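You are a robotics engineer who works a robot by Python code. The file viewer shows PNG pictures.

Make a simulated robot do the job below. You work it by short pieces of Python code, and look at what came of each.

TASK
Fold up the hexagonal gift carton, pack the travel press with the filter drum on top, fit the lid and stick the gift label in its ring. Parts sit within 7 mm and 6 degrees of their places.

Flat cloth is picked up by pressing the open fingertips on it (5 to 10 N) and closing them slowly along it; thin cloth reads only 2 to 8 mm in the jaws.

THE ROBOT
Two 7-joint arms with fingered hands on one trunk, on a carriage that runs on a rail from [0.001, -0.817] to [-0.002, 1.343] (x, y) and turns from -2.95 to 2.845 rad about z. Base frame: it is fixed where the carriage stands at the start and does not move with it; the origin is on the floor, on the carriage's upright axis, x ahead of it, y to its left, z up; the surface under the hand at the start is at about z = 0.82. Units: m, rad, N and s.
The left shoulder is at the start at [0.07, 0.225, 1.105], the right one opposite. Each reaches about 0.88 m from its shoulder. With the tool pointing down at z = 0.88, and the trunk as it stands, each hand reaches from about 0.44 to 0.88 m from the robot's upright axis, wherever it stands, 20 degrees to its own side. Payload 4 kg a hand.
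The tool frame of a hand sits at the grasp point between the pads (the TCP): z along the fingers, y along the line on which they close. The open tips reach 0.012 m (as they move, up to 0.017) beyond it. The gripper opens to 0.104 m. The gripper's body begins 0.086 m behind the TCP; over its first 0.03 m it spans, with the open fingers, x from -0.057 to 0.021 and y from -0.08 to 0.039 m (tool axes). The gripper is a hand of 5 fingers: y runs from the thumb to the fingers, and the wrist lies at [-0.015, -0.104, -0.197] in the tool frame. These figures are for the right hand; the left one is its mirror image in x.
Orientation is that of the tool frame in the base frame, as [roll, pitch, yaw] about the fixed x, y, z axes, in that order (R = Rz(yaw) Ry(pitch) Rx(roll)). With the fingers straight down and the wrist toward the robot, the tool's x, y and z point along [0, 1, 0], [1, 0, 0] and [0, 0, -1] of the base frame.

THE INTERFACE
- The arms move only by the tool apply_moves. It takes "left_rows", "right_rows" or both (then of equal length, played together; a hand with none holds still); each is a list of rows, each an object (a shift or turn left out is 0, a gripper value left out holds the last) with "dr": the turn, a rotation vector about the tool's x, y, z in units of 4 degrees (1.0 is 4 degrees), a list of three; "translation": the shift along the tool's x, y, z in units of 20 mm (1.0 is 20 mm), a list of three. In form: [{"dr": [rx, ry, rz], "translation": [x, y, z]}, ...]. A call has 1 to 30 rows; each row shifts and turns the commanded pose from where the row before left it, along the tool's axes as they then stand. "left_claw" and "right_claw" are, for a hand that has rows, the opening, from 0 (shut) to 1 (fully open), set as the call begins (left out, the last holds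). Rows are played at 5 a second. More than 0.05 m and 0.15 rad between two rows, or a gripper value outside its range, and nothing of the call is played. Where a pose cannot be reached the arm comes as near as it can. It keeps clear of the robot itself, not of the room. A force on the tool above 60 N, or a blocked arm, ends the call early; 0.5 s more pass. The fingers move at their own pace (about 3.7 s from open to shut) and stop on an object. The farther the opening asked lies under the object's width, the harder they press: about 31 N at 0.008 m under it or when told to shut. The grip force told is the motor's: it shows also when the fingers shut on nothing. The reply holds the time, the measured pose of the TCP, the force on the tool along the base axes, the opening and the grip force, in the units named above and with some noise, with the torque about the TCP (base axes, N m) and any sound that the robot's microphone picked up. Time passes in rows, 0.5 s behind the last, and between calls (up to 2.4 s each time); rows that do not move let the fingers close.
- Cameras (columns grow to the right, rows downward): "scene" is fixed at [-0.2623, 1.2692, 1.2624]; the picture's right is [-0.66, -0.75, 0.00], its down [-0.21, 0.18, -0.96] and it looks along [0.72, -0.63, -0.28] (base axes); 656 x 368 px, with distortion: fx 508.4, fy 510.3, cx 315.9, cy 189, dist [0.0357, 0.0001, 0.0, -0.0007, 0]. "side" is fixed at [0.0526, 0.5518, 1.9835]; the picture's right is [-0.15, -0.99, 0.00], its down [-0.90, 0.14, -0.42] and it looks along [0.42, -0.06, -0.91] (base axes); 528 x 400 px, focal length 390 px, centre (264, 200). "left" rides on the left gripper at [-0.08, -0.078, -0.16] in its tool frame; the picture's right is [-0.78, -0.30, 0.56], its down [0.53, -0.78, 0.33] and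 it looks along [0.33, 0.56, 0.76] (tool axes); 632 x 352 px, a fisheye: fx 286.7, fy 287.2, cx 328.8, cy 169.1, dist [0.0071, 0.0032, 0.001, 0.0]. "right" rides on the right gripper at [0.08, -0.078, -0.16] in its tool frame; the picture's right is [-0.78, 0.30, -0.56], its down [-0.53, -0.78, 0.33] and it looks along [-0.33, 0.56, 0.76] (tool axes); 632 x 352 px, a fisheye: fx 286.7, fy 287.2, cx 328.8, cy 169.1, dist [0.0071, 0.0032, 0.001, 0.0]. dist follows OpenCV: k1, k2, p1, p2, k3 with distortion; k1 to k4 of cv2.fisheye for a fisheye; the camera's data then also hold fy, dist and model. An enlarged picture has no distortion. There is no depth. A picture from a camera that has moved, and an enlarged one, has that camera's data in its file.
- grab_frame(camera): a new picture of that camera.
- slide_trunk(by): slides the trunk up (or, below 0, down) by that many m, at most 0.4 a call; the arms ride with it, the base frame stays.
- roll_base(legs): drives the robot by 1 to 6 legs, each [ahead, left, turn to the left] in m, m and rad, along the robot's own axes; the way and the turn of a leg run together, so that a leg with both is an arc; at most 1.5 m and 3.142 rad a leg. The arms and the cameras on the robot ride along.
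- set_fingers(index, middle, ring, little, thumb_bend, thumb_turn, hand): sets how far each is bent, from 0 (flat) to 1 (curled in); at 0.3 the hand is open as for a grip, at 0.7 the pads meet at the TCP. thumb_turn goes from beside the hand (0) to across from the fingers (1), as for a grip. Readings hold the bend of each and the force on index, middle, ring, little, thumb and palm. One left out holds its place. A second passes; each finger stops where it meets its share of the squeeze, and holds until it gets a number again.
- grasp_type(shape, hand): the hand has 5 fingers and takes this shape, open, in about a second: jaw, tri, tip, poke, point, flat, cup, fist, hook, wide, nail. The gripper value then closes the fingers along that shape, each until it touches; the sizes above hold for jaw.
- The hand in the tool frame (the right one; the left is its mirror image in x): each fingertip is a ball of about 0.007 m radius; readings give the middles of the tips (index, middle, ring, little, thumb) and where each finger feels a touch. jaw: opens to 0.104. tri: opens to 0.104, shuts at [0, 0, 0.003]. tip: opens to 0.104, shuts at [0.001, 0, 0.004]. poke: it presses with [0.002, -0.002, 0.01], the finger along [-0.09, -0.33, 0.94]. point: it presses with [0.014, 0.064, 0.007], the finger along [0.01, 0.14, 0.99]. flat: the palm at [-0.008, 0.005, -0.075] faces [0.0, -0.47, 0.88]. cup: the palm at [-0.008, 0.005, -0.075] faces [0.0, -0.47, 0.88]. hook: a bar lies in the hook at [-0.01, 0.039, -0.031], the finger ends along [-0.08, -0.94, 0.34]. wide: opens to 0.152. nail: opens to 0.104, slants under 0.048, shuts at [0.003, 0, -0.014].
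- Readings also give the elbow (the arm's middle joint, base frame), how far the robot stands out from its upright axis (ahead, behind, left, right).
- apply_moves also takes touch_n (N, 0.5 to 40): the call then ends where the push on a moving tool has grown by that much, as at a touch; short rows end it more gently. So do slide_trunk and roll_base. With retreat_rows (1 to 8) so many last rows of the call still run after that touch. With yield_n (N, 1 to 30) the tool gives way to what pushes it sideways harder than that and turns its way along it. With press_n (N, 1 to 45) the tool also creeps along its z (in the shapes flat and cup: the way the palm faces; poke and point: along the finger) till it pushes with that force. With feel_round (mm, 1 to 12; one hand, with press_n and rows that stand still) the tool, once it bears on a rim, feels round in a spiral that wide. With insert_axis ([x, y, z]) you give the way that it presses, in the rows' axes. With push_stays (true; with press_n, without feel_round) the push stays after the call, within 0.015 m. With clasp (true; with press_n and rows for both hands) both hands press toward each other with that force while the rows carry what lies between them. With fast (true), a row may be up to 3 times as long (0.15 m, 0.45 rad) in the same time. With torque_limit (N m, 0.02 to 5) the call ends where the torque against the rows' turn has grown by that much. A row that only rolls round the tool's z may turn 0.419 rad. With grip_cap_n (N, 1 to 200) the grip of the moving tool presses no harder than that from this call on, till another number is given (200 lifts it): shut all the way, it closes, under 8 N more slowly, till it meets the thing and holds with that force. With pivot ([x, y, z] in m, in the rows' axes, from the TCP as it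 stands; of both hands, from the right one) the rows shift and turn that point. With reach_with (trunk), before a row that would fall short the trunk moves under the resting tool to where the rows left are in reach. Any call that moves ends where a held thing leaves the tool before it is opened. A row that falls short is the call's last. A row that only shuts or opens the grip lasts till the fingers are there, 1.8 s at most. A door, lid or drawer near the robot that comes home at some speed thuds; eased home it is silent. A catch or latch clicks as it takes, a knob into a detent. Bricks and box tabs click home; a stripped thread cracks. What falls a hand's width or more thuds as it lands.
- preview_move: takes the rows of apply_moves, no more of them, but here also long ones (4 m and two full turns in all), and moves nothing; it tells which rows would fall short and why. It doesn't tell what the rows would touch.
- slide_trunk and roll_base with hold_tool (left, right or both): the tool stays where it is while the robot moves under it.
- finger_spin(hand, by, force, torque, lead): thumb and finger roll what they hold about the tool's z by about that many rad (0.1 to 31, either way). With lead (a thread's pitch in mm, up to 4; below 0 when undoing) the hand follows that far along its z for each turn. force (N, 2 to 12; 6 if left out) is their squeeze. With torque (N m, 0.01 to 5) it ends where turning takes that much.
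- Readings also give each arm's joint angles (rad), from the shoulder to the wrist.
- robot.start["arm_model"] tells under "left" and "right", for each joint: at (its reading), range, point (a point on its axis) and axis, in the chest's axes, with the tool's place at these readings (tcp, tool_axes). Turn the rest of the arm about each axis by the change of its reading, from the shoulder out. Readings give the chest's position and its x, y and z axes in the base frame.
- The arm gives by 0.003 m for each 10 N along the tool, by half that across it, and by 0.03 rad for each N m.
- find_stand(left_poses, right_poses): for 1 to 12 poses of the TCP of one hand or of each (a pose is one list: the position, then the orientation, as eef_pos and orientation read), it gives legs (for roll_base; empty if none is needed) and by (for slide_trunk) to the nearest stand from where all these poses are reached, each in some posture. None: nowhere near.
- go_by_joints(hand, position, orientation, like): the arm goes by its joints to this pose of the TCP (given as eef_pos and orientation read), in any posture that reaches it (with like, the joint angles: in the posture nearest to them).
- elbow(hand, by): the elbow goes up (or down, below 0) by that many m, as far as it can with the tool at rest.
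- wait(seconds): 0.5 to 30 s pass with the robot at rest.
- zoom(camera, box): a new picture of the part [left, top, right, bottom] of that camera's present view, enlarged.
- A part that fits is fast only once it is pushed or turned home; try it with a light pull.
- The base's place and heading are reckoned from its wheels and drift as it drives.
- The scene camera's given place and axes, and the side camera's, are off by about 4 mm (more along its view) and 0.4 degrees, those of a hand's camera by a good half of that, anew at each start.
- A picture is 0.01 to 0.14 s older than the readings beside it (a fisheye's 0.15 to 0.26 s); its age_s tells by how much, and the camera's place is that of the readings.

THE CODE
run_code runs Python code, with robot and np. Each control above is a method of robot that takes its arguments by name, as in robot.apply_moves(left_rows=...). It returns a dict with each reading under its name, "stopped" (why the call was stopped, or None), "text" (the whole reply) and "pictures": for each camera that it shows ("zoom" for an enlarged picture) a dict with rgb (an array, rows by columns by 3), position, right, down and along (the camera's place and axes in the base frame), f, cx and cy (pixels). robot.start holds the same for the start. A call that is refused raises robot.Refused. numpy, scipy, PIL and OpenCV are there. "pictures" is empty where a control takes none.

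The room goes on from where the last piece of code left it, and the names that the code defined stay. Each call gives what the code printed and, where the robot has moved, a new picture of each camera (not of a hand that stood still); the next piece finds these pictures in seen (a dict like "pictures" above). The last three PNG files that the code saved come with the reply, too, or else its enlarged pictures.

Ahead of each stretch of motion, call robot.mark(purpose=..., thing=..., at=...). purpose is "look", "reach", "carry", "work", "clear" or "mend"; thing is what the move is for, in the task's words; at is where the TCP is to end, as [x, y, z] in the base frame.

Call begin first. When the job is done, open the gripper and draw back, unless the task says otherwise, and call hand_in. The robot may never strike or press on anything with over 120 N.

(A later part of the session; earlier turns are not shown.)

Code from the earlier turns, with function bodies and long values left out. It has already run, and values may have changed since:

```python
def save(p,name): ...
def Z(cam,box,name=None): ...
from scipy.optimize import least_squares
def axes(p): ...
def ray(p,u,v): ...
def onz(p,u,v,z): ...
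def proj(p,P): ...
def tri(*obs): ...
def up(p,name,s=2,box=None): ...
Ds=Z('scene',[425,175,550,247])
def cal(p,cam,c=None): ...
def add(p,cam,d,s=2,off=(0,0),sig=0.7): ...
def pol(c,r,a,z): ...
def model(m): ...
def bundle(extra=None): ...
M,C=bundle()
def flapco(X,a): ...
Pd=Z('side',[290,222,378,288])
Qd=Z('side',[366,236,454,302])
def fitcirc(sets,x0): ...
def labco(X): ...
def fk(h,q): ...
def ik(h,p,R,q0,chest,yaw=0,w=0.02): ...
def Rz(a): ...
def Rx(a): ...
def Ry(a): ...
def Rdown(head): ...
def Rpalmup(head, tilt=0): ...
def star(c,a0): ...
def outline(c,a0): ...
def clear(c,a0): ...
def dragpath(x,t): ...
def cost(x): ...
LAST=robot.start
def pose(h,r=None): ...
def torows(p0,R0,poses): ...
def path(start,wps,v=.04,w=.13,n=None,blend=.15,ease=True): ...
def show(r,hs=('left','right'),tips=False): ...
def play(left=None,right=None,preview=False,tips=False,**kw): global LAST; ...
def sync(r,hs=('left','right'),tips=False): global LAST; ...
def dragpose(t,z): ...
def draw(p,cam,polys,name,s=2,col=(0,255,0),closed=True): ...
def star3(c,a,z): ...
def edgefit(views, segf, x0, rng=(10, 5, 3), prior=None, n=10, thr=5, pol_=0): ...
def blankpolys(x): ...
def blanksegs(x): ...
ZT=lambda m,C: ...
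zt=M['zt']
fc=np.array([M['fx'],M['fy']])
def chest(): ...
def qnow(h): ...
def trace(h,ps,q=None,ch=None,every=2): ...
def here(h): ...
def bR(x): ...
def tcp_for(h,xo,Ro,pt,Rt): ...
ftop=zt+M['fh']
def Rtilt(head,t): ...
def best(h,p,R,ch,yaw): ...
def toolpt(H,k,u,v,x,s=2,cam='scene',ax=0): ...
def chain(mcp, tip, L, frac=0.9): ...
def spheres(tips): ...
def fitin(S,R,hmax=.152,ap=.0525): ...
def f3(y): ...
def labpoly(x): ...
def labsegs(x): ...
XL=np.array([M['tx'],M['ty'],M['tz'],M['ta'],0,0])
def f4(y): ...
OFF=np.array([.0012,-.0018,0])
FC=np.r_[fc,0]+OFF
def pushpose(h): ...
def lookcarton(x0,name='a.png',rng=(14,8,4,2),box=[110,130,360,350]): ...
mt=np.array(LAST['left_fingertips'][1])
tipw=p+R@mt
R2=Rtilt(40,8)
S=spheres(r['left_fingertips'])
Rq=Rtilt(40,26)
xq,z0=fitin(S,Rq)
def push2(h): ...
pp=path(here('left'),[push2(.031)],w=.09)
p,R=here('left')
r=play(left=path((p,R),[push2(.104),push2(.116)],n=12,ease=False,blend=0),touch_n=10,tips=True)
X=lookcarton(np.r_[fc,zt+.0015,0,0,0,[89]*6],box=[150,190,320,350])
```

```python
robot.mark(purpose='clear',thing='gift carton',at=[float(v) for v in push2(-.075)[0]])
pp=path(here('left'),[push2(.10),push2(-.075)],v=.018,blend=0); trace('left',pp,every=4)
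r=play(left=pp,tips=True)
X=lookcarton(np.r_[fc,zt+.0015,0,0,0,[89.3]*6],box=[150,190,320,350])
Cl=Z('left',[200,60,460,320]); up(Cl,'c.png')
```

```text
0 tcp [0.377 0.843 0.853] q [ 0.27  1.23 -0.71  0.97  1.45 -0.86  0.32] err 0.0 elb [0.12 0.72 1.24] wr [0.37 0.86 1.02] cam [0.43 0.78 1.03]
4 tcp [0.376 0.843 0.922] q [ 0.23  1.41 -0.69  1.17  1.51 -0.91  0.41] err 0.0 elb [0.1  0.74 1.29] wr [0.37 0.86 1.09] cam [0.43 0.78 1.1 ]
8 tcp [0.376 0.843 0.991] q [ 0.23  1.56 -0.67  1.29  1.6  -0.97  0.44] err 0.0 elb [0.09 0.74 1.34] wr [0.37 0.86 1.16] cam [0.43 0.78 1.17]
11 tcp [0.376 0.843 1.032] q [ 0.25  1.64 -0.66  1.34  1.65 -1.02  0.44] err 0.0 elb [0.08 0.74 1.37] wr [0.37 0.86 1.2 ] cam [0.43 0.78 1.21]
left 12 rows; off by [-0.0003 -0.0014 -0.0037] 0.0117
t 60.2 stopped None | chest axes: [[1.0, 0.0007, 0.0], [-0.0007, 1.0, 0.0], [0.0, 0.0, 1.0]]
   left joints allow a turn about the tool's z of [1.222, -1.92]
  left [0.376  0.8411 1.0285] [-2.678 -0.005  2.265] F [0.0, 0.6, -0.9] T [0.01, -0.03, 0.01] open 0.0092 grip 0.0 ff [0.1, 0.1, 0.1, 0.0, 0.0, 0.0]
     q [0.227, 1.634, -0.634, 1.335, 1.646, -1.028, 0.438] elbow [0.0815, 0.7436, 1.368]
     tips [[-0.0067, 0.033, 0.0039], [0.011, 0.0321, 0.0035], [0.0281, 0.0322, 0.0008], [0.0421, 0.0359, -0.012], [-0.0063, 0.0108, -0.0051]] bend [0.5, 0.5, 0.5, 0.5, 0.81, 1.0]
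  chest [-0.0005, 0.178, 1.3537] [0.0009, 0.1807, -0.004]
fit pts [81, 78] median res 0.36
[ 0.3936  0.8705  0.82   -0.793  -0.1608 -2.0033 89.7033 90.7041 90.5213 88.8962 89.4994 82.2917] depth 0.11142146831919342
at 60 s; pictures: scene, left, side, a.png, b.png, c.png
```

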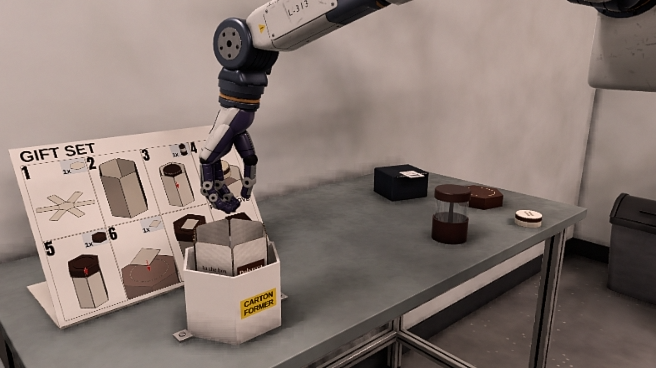

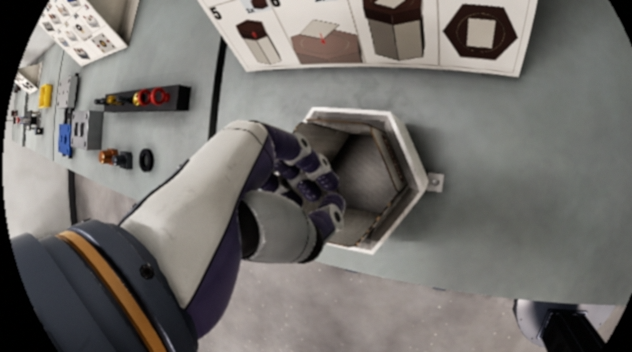

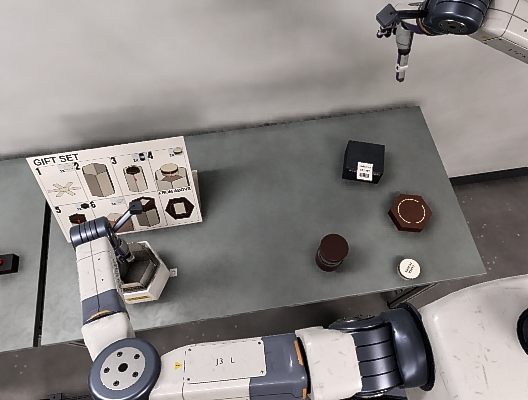

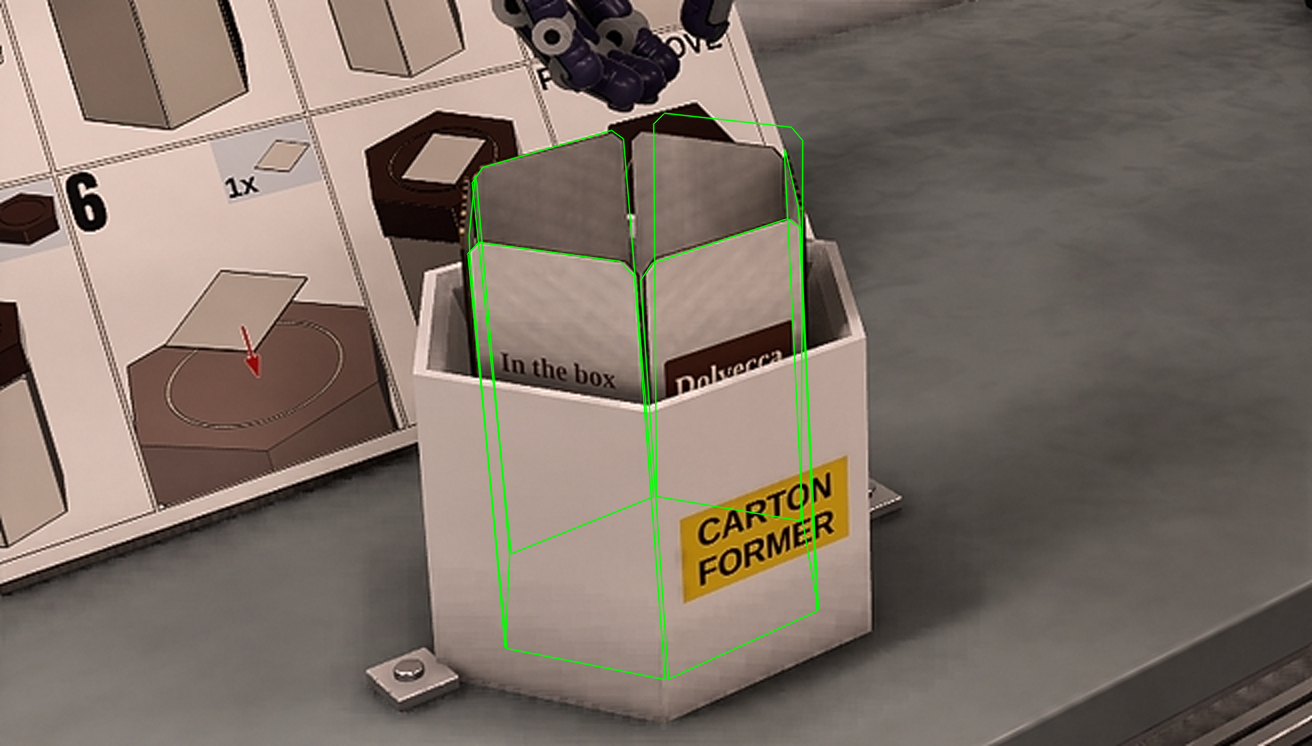

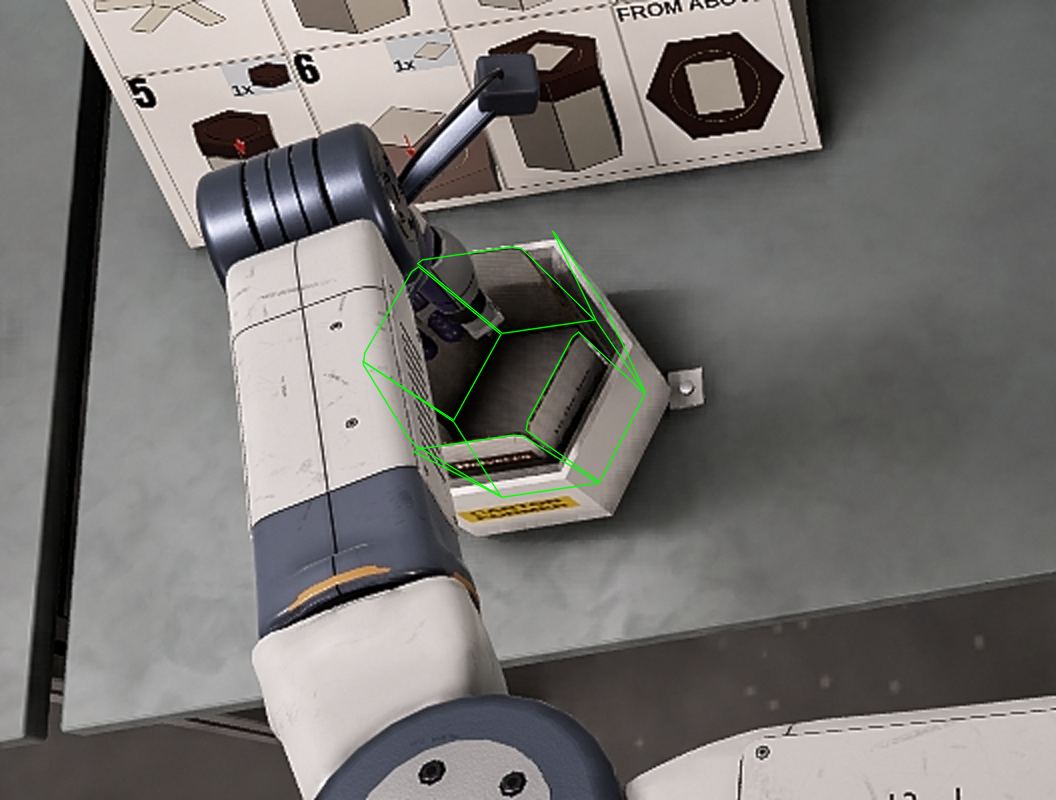

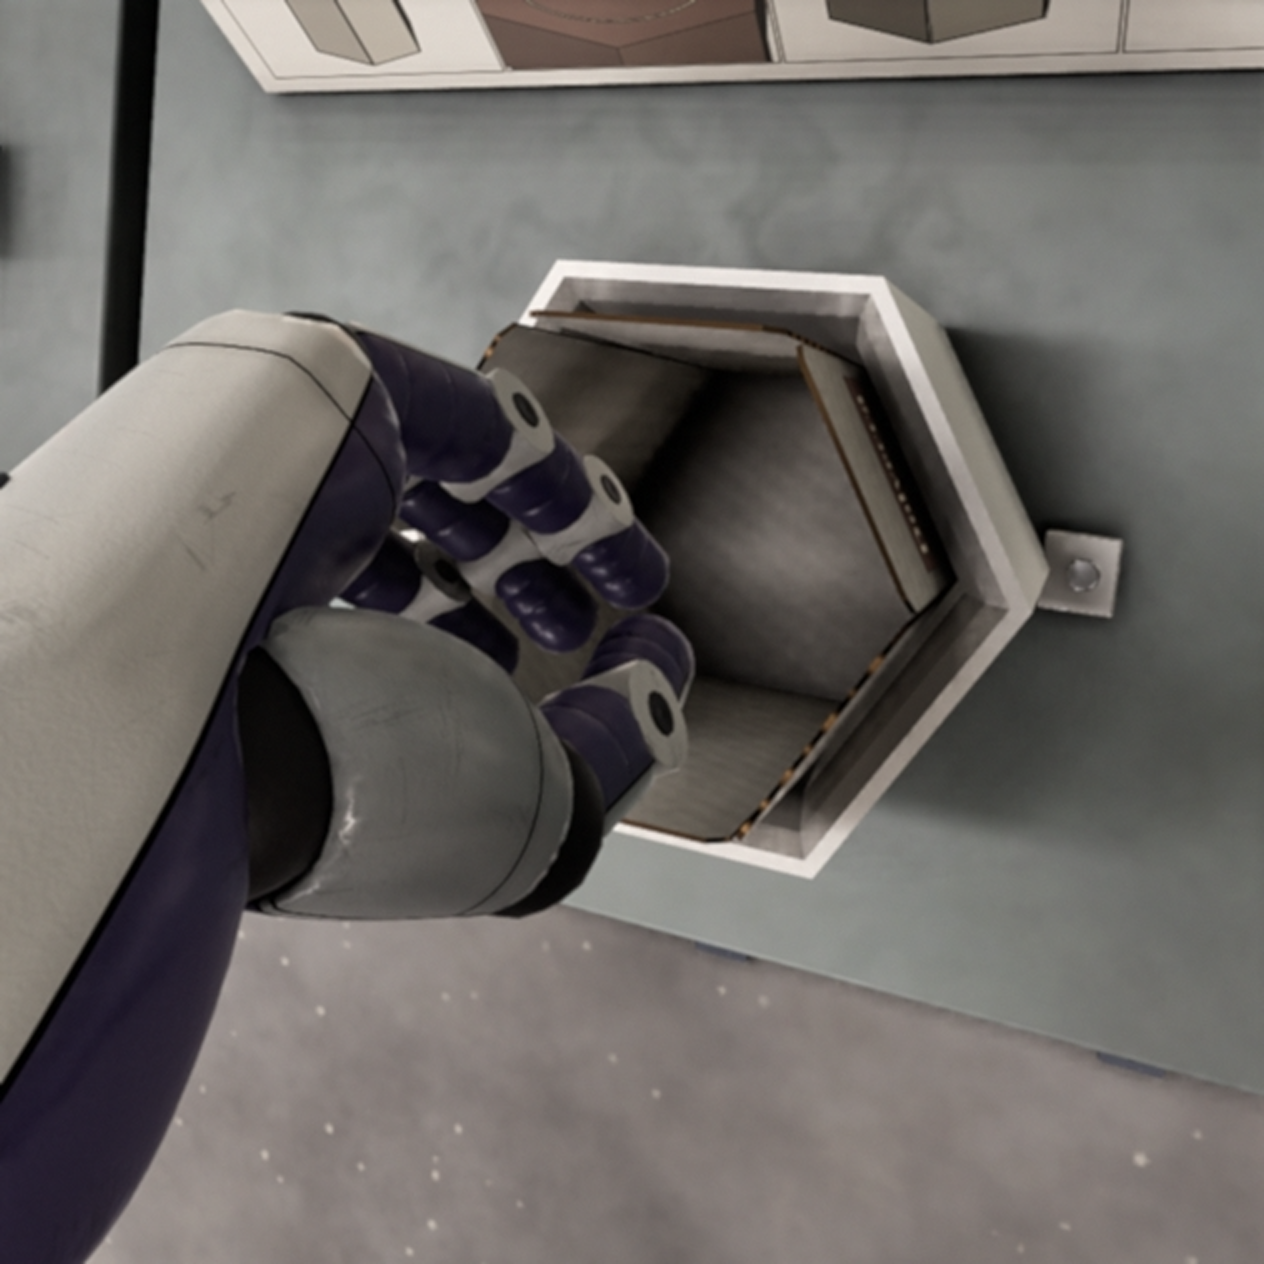

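```python
cPd=cal(Pd,'side'); cQd=cal(Qd,'side'); cDs=cal(Ds,'scene')
PR,e=fitcirc([(cPd,[(520,144),(703,325),(360,290),(540,472),(647,195),(383,220)],'t'),(cPd,[(470,601),(303,440),(350,545)],'b'),(cDs,[(109,150),(492,166),(320,206)],'t'),(cDs,[(78,640),(290,719),(442,678),(160,700)],'b')],[.35,.3,.04,.94]);print('press',PR,e,PR[3]-zt)
DR,e=fitcirc([(cQd,[(508,275),(648,410),(401,380),(538,516),(606,318)],'t'),(cQd,[(374,405),(508,537)],'b'),(cDs,[(946,396),(1220,425),(1110,452)],'t'),(cDs,[(938,487),(1110,544),(1206,519)],'b')],[.31,.07,.03,.845]);print('drum',DR,e,DR[3]-zt)
PP=np.r_[PR[:2],PR[3]]+OFF
robot.mark(purpose='reach',thing='travel press',at=[float(v) for v in PP+[0,0,-.006]])
r=robot.grasp_type(shape='tip',hand='left'); sync(r,['left'],tips=True)
H5=(Z('scene',[175,90,305,225]),pose('left')); up(H5[0],'a.png'); Z('left',[200,90,420,335],'b.png')
pp=path(here('left'),[([.46,.58,1.06],Rdown(30)),(PP+[0.01,.02,.08],Rdown(30)),(PP+[0,0,.04],Rdown(30))],v=.04)
trace('left',pp,every=2); play(left=pp,preview=True);
```

```text
press [0.3622 0.3094 0.0401 0.9356] 0.37907126068265967 0.1156828020931232
drum [0.29   0.0803 0.0304 0.843 ] 0.23023260730499423 0.023084866925690117
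t 61.1 stopped None | chest axes: [[1.0, 0.0007, 0.0], [-0.0007, 1.0, 0.0], [0.0, 0.0, 1.0]]
  left [0.3756 0.8413 1.0282] [-2.676 -0.005  2.266] F [0.6, 0.0, 0.0] T [0.01, 0.0, 0.01] open 0.0985 grip 0.1 ff [0.0, 0.0, 0.0, 0.0, 0.0, 0.1]
     q [0.227, 1.634, -0.635, 1.333, 1.648, -1.028, 0.438] elbow [0.0815, 0.7436, 1.368]
     tips [[-0.0015, 0.0583, 0.003], [0.0087, -0.0034, -0.043], [0.0268, -0.0072, -0.0519], [0.037, -0.009, -0.0571], [-0.0002, -0.0582, 0.0015]] bend [0.3, 0.9, 0.93, 0.93, 0.34, 0.98]
  chest [-0.0004, 0.178, 1.3537] [0.0009, 0.1807, -0.004]
0 tcp [0.381 0.825 1.03 ] q [ 0.22  1.67 -0.65  1.42  1.63 -0.98  0.51] err 0.0 elb [0.08 0.74 1.38] wr [0.37 0.84 1.2 ] cam [0.43 0.76 1.21]
2 tcp [0.404 0.755 1.039] q [ 0.22  1.74 -0.67  1.73  1.4  -0.86  0.85] err 0.0 elb [0.08 0.74 1.4 ] wr [0.38 0.75 1.21] cam [0.43 0.68 1.22]
4 tcp [0.426 0.684 1.047] q [ 0.24  1.69 -0.63  1.96  1.08 -0.93  1.17] err 0.0 elb [0.08 0.74 1.39] wr [0.38 0.67 1.21] cam [0.43 0.59 1.22]
6 tcp [0.444 0.613 1.054] q [ 0.29  1.53 -0.58  2.14  0.8  -1.16  1.35] err 0.0 elb [0.09 0.74 1.33] wr [0.38 0.6  1.21] cam [0.43 0.51 1.22]
8 tcp [0.443 0.543 1.052] q [ 0.35  1.31 -0.62  2.28  0.6  -1.42  1.42] err 0.0 elb [0.12 0.73 1.27] wr [0.38 0.52 1.21] cam [0.42 0.44 1.21]
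10 tcp [0.423 0.473 1.041] q [ 0.41  1.1  -0.73  2.38  0.43 -1.67  1.49] err 0.0 elb [0.15 0.7  1.21] wr [0.35 0.45 1.19] cam [0.4  0.36 1.2 ]
12 tcp [0.399 0.403 1.029] q [ 0.45  0.86 -0.89  2.43  0.25 -1.9   1.54] err 0.0 elb [0.18 0.65 1.15] wr [0.33 0.38 1.18] cam [0.37 0.3  1.19]
14 tcp [0.377 0.339 1.008] q [ 0.85  0.75 -1.47  2.4   0.33 -1.98  1.95] err 0.0 elb [0.27 0.62 1.18] wr [0.31 0.32 1.16] cam [0.35 0.23 1.17]
16 tcp [0.363 0.308 0.976] q [ 0.93  0.63 -1.67  2.33  0.33 -1.97  2.13] err 0.0 elb [0.3  0.59 1.18] wr [0.29 0.28 1.13] cam [0.34 0.2  1.14]
every row is in reach
left fingertips at the last pose, as now bent (base frame): [[0.414, 0.337, 0.973], [0.355, 0.315, 1.019], [0.344, 0.328, 1.029], [0.337, 0.336, 1.033], [0.313, 0.28, 0.974]]
at 61 s; pictures: scene, left, side, a.png, b.png
```

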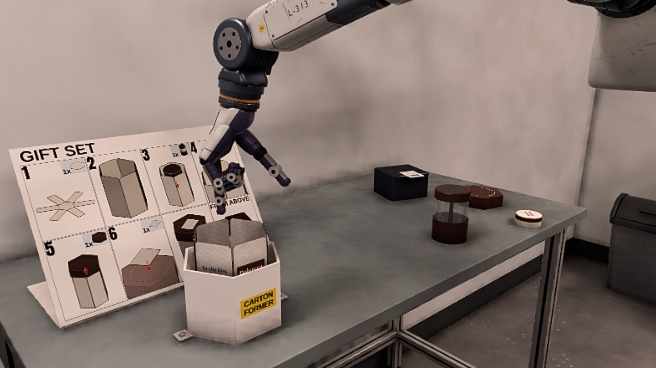

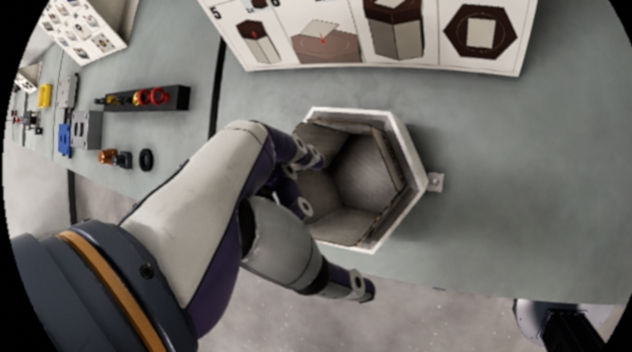

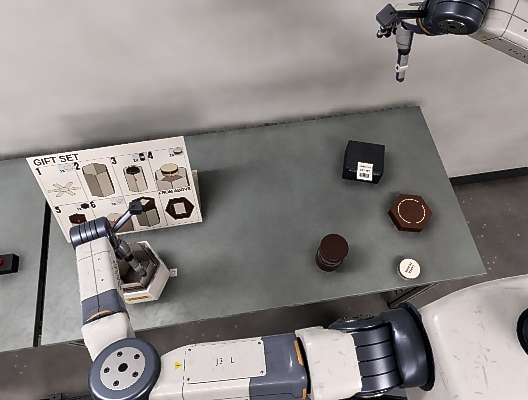

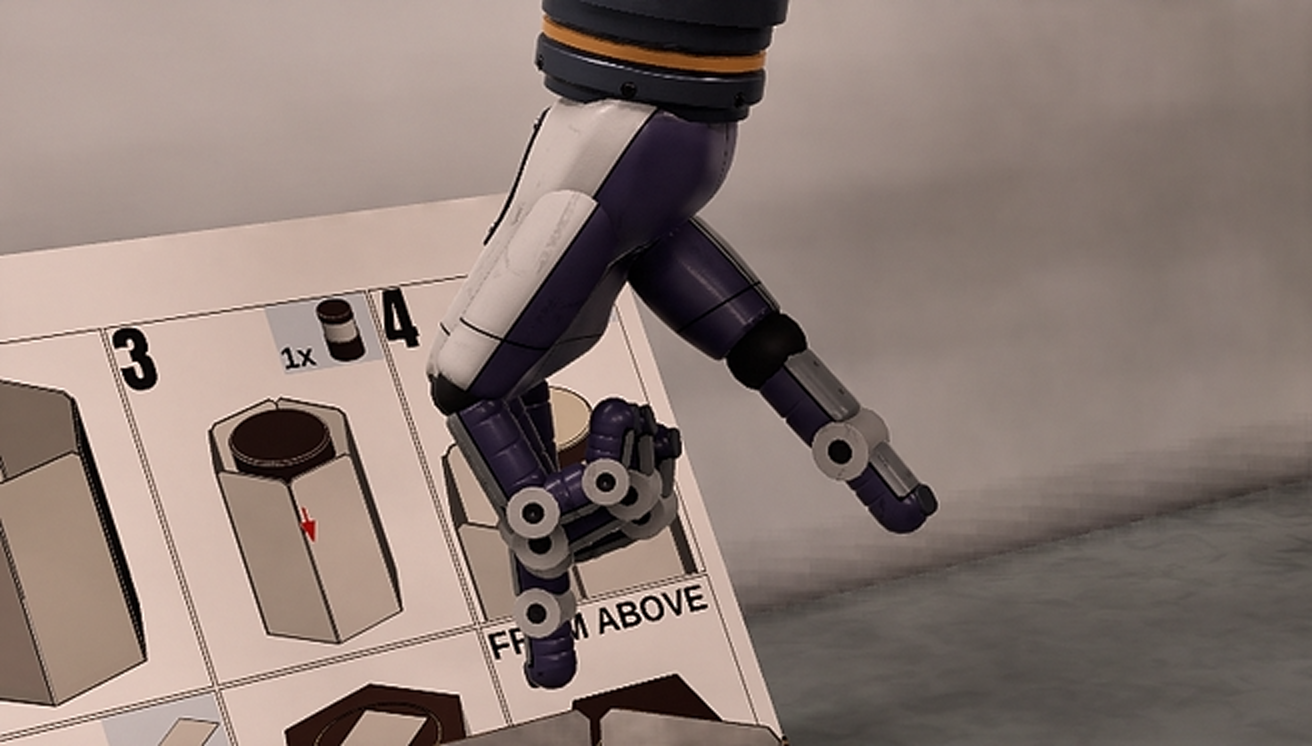

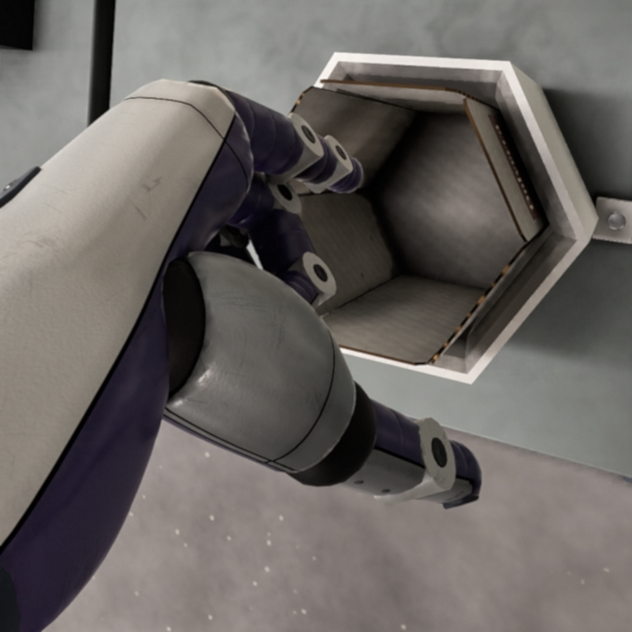

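```python
Rk=Rdown(-30)
pp=path(here('left'),[([.46,.58,1.06],Rdown(5)),(PP+[0.01,.02,.07],Rk),(PP+[0,0,.035],Rk)],v=.04)
q=trace('left',pp,every=3); play(left=pp,preview=True)
back=path((PP+[0,0,-.008],Rk),[(PP+[0.005,0,.03],Rk),([.46,.55,1.08],Rdown(0)),(FC+[0.01,-.14,1.105],Rdown(25)),(FC+[0,0,1.105],Rdown(30))],v=.035)
trace('left',back,q=q,every=3);
```

```text
0 tcp [0.381 0.824 1.03 ] q [ 0.22  1.67 -0.66  1.42  1.65 -0.97  0.47] err 0.0 elb [0.08 0.74 1.38] wr [0.37 0.84 1.2 ] cam [0.43 0.76 1.21]
3 tcp [0.417 0.712 1.044] q [ 0.24  1.75 -0.69  1.84  1.35 -0.75  0.74] err 0.0 elb [0.07 0.74 1.4 ] wr [0.38 0.72 1.21] cam [0.41 0.63 1.22]
6 tcp [0.446 0.599 1.054] q [ 0.27  1.63 -0.64  2.11  0.94 -0.8   0.94] err 0.0 elb [0.08 0.74 1.37] wr [0.38 0.61 1.21] cam [0.39 0.51 1.22]
9 tcp [0.428 0.488 1.04 ] q [ 0.29  1.42 -0.66  2.31  0.71 -0.94  0.9 ] err 0.0 elb [0.1  0.74 1.3 ] wr [0.36 0.51 1.19] cam [0.34 0.42 1.2 ]
12 tcp [0.391 0.379 1.014] q [ 0.33  1.14 -0.8   2.41  0.55 -1.11  0.77] err 0.0 elb [0.13 0.71 1.21] wr [0.33 0.42 1.17] cam [0.29 0.34 1.17]
15 tcp [0.363 0.308 0.971] q [ 0.3   0.91 -0.95  2.38  0.34 -1.18  0.71] err 0.0 elb [0.14 0.66 1.15] wr [0.31 0.36 1.12] cam [0.26 0.28 1.13]
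every row is in reach
left fingertips at the last pose, as now bent (base frame): [[0.413, 0.279, 0.968], [0.364, 0.318, 1.013], [0.37, 0.335, 1.023], [0.374, 0.345, 1.027], [0.313, 0.338, 0.968]]
0 tcp [0.365 0.308 0.943] q [ 0.26  0.9  -0.97  2.31  0.29 -1.1   0.71] err 0.0 elb [0.14 0.66 1.14] wr [0.31 0.36 1.1 ] cam [0.26 0.28 1.1 ]
3 tcp [0.395 0.377 0.999] q [ 0.31  1.11 -0.82  2.38  0.49 -1.11  0.79] err 0.0 elb [0.13 0.7  1.2 ] wr [0.33 0.42 1.15] cam [0.29 0.33 1.16]
6 tcp [0.429 0.467 1.041] q [ 0.33  1.36 -0.69  2.32  0.71 -1.    0.87] err 0.0 elb [0.11 0.73 1.28] wr [0.36 0.49 1.19] cam [0.34 0.4  1.2 ]
9 tcp [0.448 0.558 1.076] q [ 0.35  1.6  -0.65  2.22  0.89 -0.86  0.93] err 0.0 elb [0.09 0.74 1.36] wr [0.38 0.57 1.23] cam [0.37 0.48 1.24]
12 tcp [0.427 0.656 1.094] q [ 0.38  1.87 -0.8   2.13  0.97 -0.65  1.06] err 0.0 elb [0.05 0.73 1.44] wr [0.35 0.65 1.25] cam [0.37 0.56 1.25]
15 tcp [0.403 0.756 1.104] q [ 0.38  2.   -0.92  1.96  1.15 -0.47  0.99] err 0.0 elb [0.03 0.72 1.48] wr [0.33 0.74 1.26] cam [0.37 0.65 1.26]
18 tcp [0.393 0.86  1.105] q [ 0.41  1.96 -0.99  1.65  1.6  -0.41  0.5 ] err 0.0 elb [0.03 0.72 1.46] wr [0.32 0.84 1.26] cam [0.36 0.75 1.26]
19 tcp [0.392 0.873 1.105] q [ 0.43  1.94 -1.    1.6   1.66 -0.43  0.42] err 0.0 elb [0.03 0.73 1.46] wr [0.32 0.85 1.26] cam [0.36 0.77 1.26]
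at 61 s; pictures: scene, side
```

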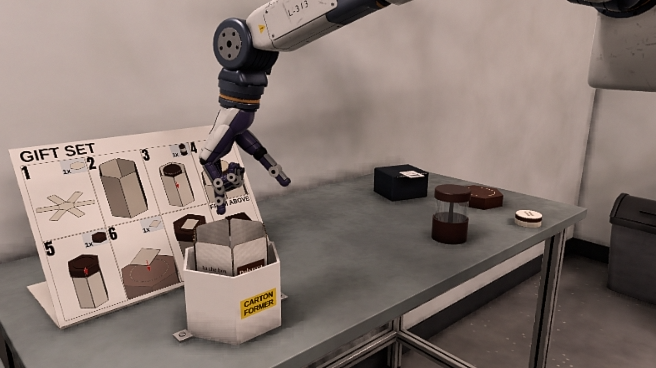

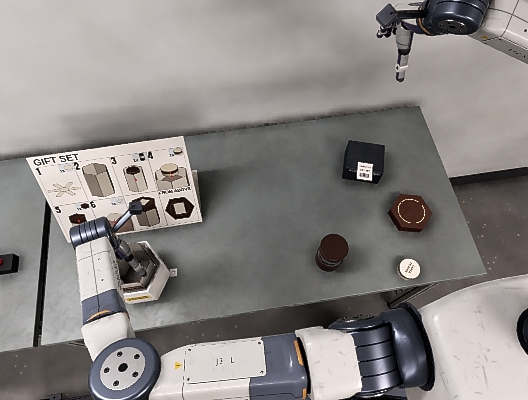

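```python
r=play(left=pp,tips=True)
def circ(c,r_,R=np.eye(3),n=24):
    a=np.linspace(0,2*np.pi,n,endpoint=False); return np.c_[r_*np.cos(a),r_*np.sin(a),0*a]@R.T+np.array(c)
def segs(P): return [[P[i],P[(i+1)%len(P)]] for i in range(len(P))]
Pl=Z('left',[270,140,460,330])
draw(Pl,'left',[circ(PP,.04,n=48),circ(np.r_[PP[:2],zt],.04,n=48)],'a.png')
Cd=Z('side',[88,234,176,300]); Cs=Z('scene',[177,212,287,285]); up(Cd,'b.png'); up(Cs,'c.png')
```

```text
left 16 rows; off by [-0.0001  0.002   0.0011] 0.0092
t 64.8 stopped None | chest axes: [[1.0, 0.0008, 0.0002], [-0.0008, 1.0, -0.0001], [-0.0002, 0.0001, 1.0]]
   left joints allow a turn about the tool's z of [4.712, -1.571]
  left [0.3633 0.3096 0.9717] [ 3.137 -0.006  1.042] F [0.2, 0.5, -0.3] T [-0.01, 0.03, 0.04] open 0.0985 grip 0.0 ff [0.0, 0.0, 0.1, 0.0, 0.1, 0.1]
     q [0.264, 0.904, -0.929, 2.382, 0.326, -1.178, 0.689] elbow [0.1382, 0.6595, 1.1433]
     tips [[-0.0015, 0.0583, 0.003], [0.0096, -0.004, -0.0472], [0.0247, -0.0085, -0.0563], [0.0359, -0.0085, -0.0615], [-0.0005, -0.0593, 0.002]] bend [0.3, 0.93, 0.95, 0.96, 0.34, 0.97]
  chest [-0.0007, 0.1788, 1.3553] [0.0009, 0.1808, -0.004]
at 65 s; pictures: scene, left, side, a.png, b.png, c.png
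```

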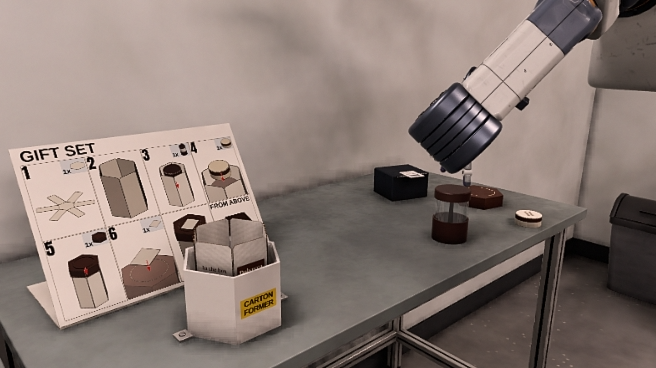

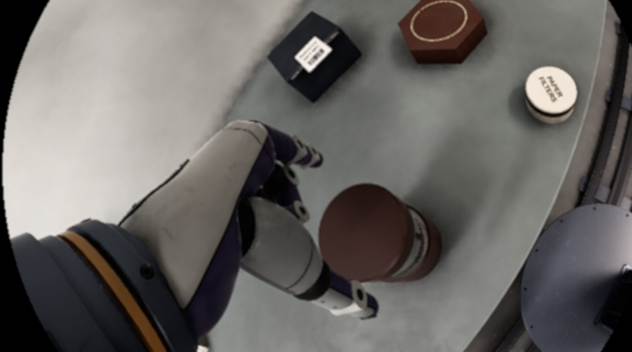

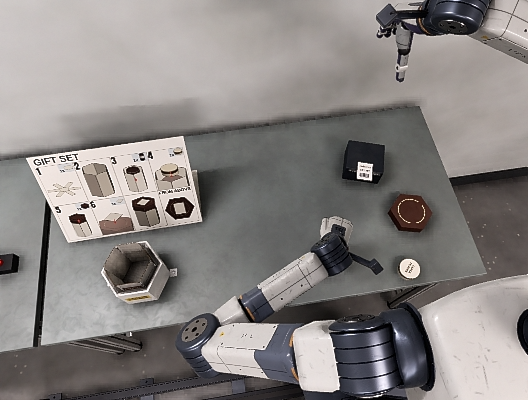

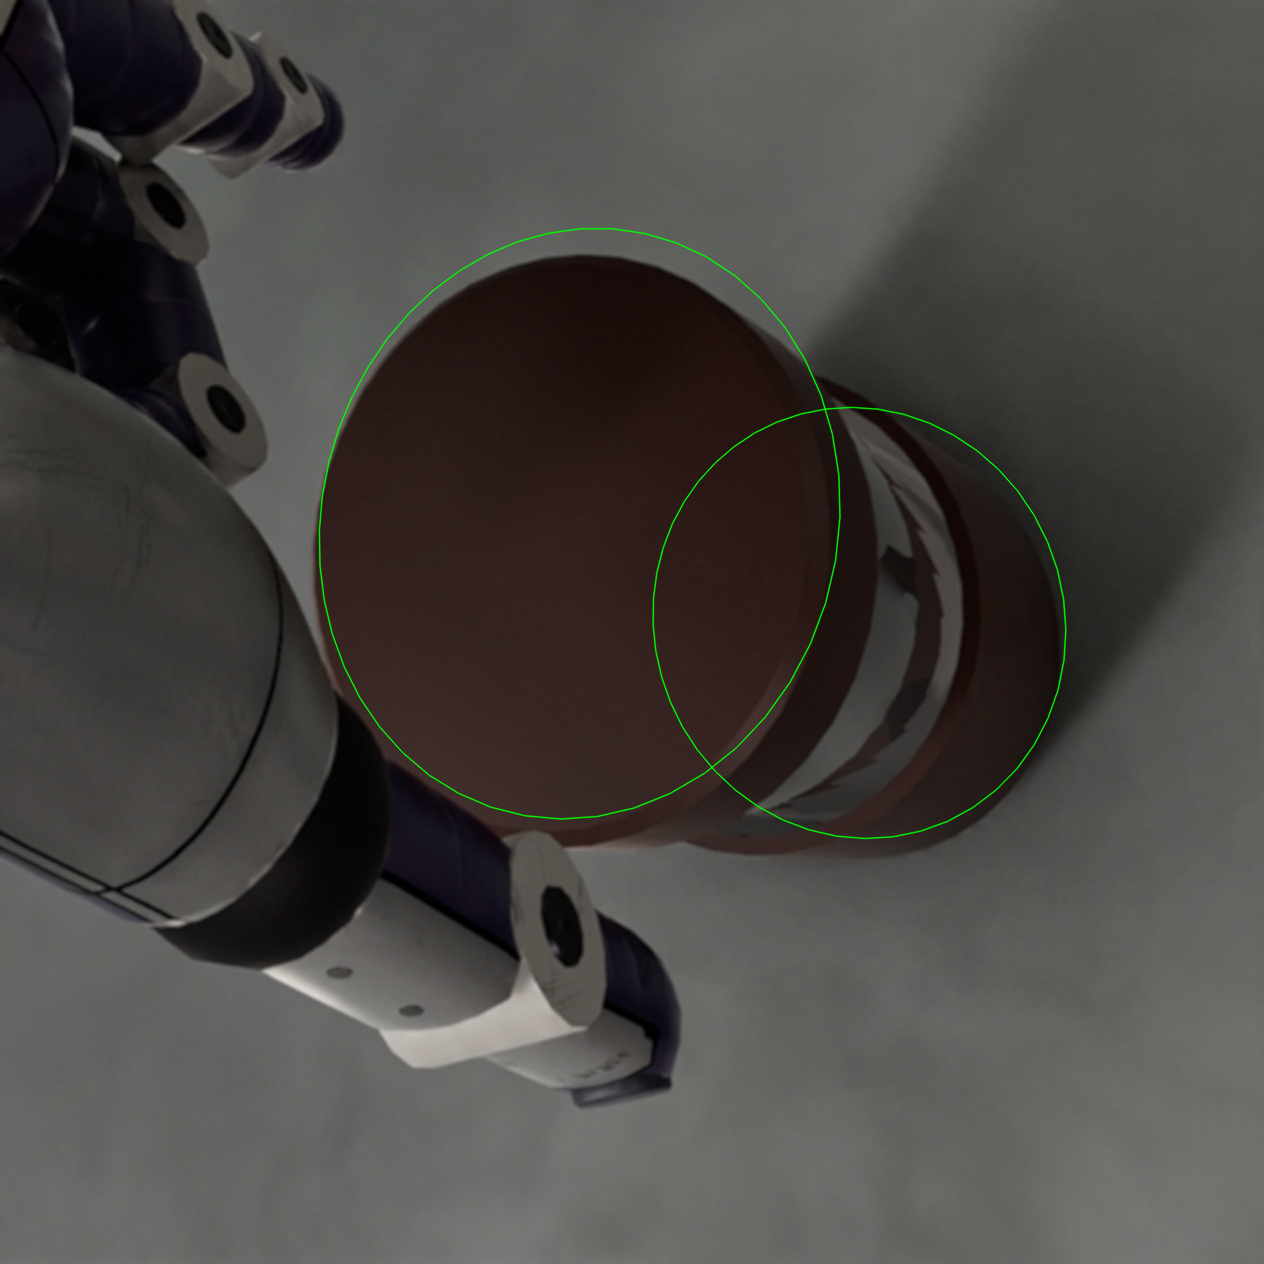

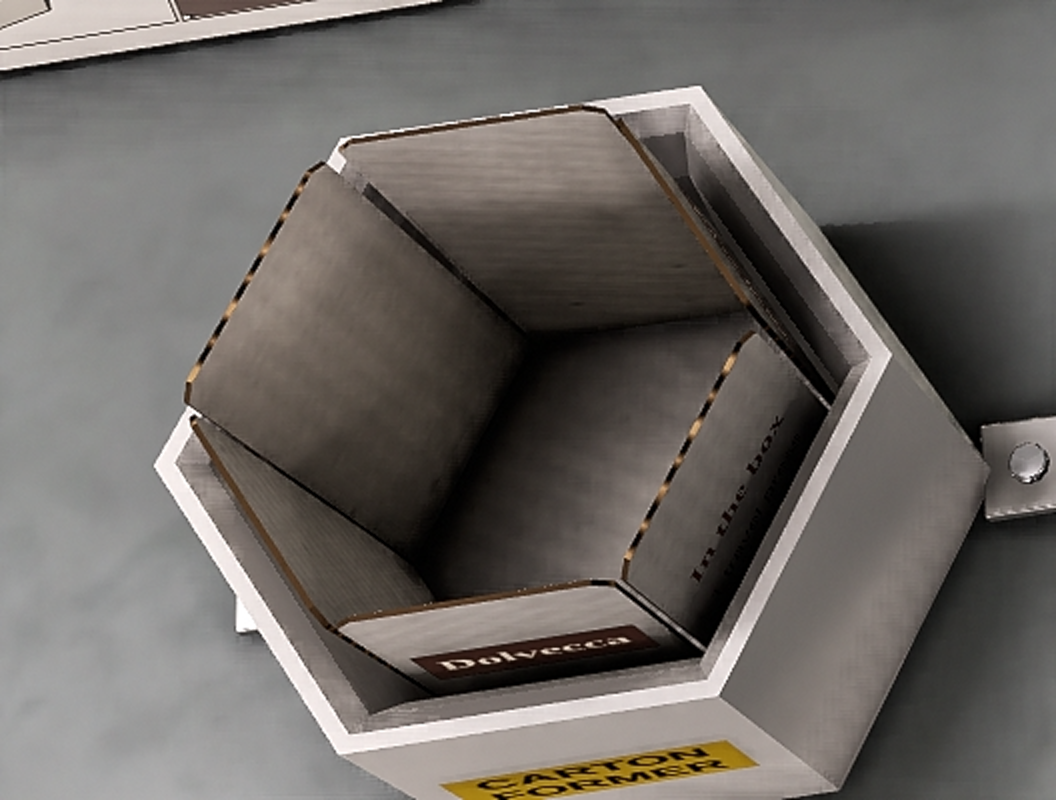

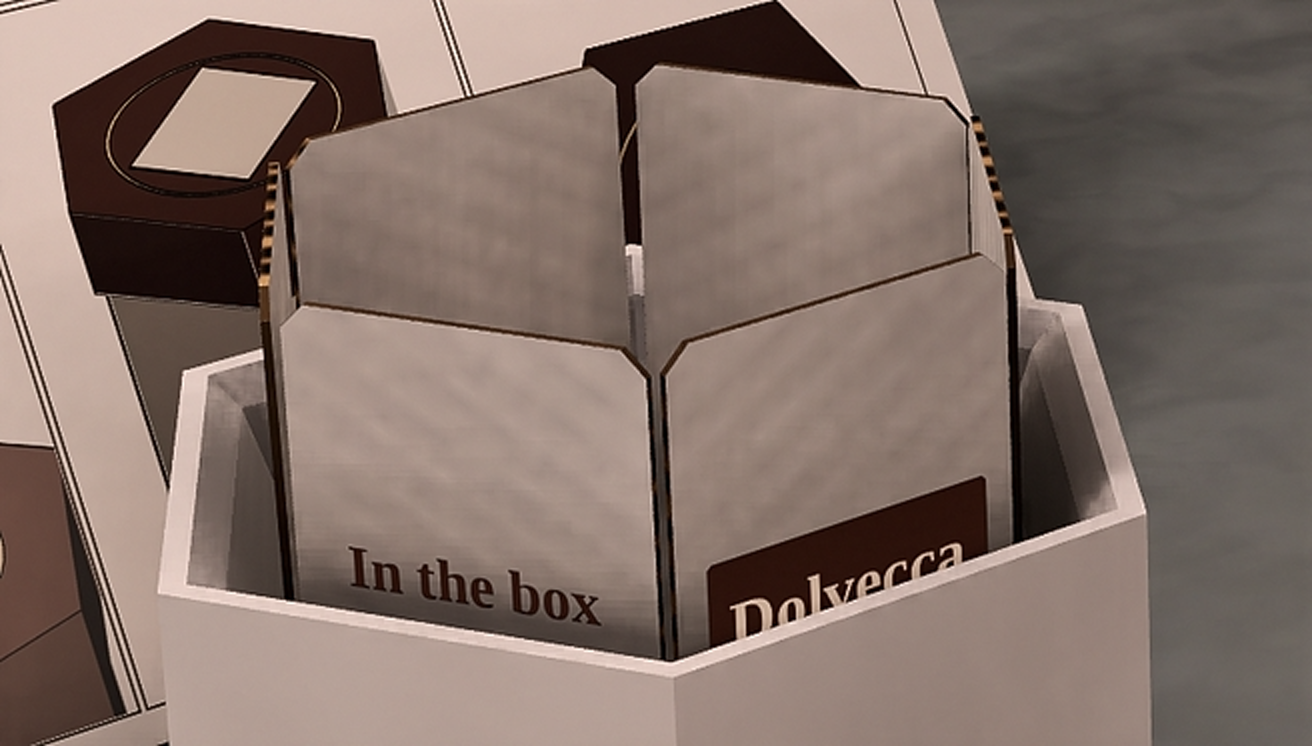

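```python
cCd=cal(Cd,'side'); cCs=cal(Cs,'scene')
WT={0:[((345,146),(305,138)),((585,105),(591,67))],-60:[((622,124),(657,64)),((744,301),(946,97))],-120:[((741,341),(976,117)),((626,567),(1010,234))],180:[((600,582),(977,255)),((349,618),(683,342))],120:[((313,610),(623,348)),((194,421),(301,305))],60:[((191,386),(264,286)),((310,172),(274,163))]}
for a,prs in WT.items():
    o=[]
    for d_,s_ in prs:
        X,e=tri((cCd,d_[0]/2,d_[1]/2),(cCs,s_[0]/2,s_[1]/2)); o.append(Rz(-a)@(X-np.r_[fc,zt]))
    print(a,o)
cPl=cal(Pl,'left')
def res(x):
    return [(np.linalg.norm(onz(cPl,u/2,v/2,PR[3])[:2]-x[:2])-x[2])*1e3 for u,v in [(583,254),(313,560),(830,545),(335,690),(440,308),(760,745)]]+[(np.linalg.norm(onz(cPl,u/2,v/2,zt+.001)[:2]-x[:2])-x[2])*1e3 for u,v in [(1060,640),(865,857),(985,810)]]
s=least_squares(res,[*PP[:2],.04]); print(s.x,s.x[:2]-PP[:2],s.fun); PPl=np.r_[s.x[:2],PR[3]]
def tipdraw(pic,h,name,r=None,s=2):
    r=LAST if r is None else r; p,R=pose(h,r); q=cal(pic,h); L=[]
    for t in np.array(r[h+'_fingertips'])[[0,1,4]]:
        c=p+R@t; d=c-q['position']; d/=np.linalg.norm(d); a=np.cross(d,[0,0,1]); a/=np.linalg.norm(a); L.append(circ(c,.007,np.c_[a,np.cross(d,a),d]))
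    draw(pic,h,L,name,s)
tipdraw(Pl,'left','a.png')
Ll3=Z('left',[280,20,350,90]); print(edgefit([cal(Ll3,'left')],f4,XL[[0,1,3]],rng=(20,7,3))-XL[[0,1,3]])
def hexp(c,r_,R): a=np.radians(30+60*np.arange(6)); return np.c_[r_*np.cos(a),r_*np.sin(a),0*a]@R.T+np.array(c)
Dl3=Z('left',[390,0,590,135]); draw(Dl3,'left',[hexp([M['lx'],M['ly'],zt+M['lh']],M['lr'],Rz(M['la'])),circ([*DR[:2],DR[3]],DR[2])],'b.png')
```

```text
0 [array([0.0548, 0.0273, 0.1516]), array([ 0.0568, -0.0264,  0.1503])]
-60 [array([0.0556, 0.0263, 0.1506]), array([ 0.0551, -0.0266,  0.1512])]
-120 [array([0.0544, 0.0261, 0.1506]), array([ 0.0548, -0.0279,  0.1511])]
180 [array([0.0532, 0.0269, 0.1497]), array([ 0.0538, -0.0262,  0.1507])]
120 [array([0.0548, 0.0269, 0.1509]), array([ 0.0544, -0.0265,  0.1503])]
60 [array([0.0552, 0.0272, 0.1508]), array([ 0.0556, -0.0257,  0.1507])]
[0.3622 0.3112 0.0397] [-0.0012  0.0036] [ 0.1509  0.0635 -0.0771  0.3153 -0.3856  0.2205  0.3192 -0.1858 -0.4209]
fit pts [36] median res 0.15
[-0.0012  0.0023  0.0733]
at 65 s; pictures: a.png, b.png
```

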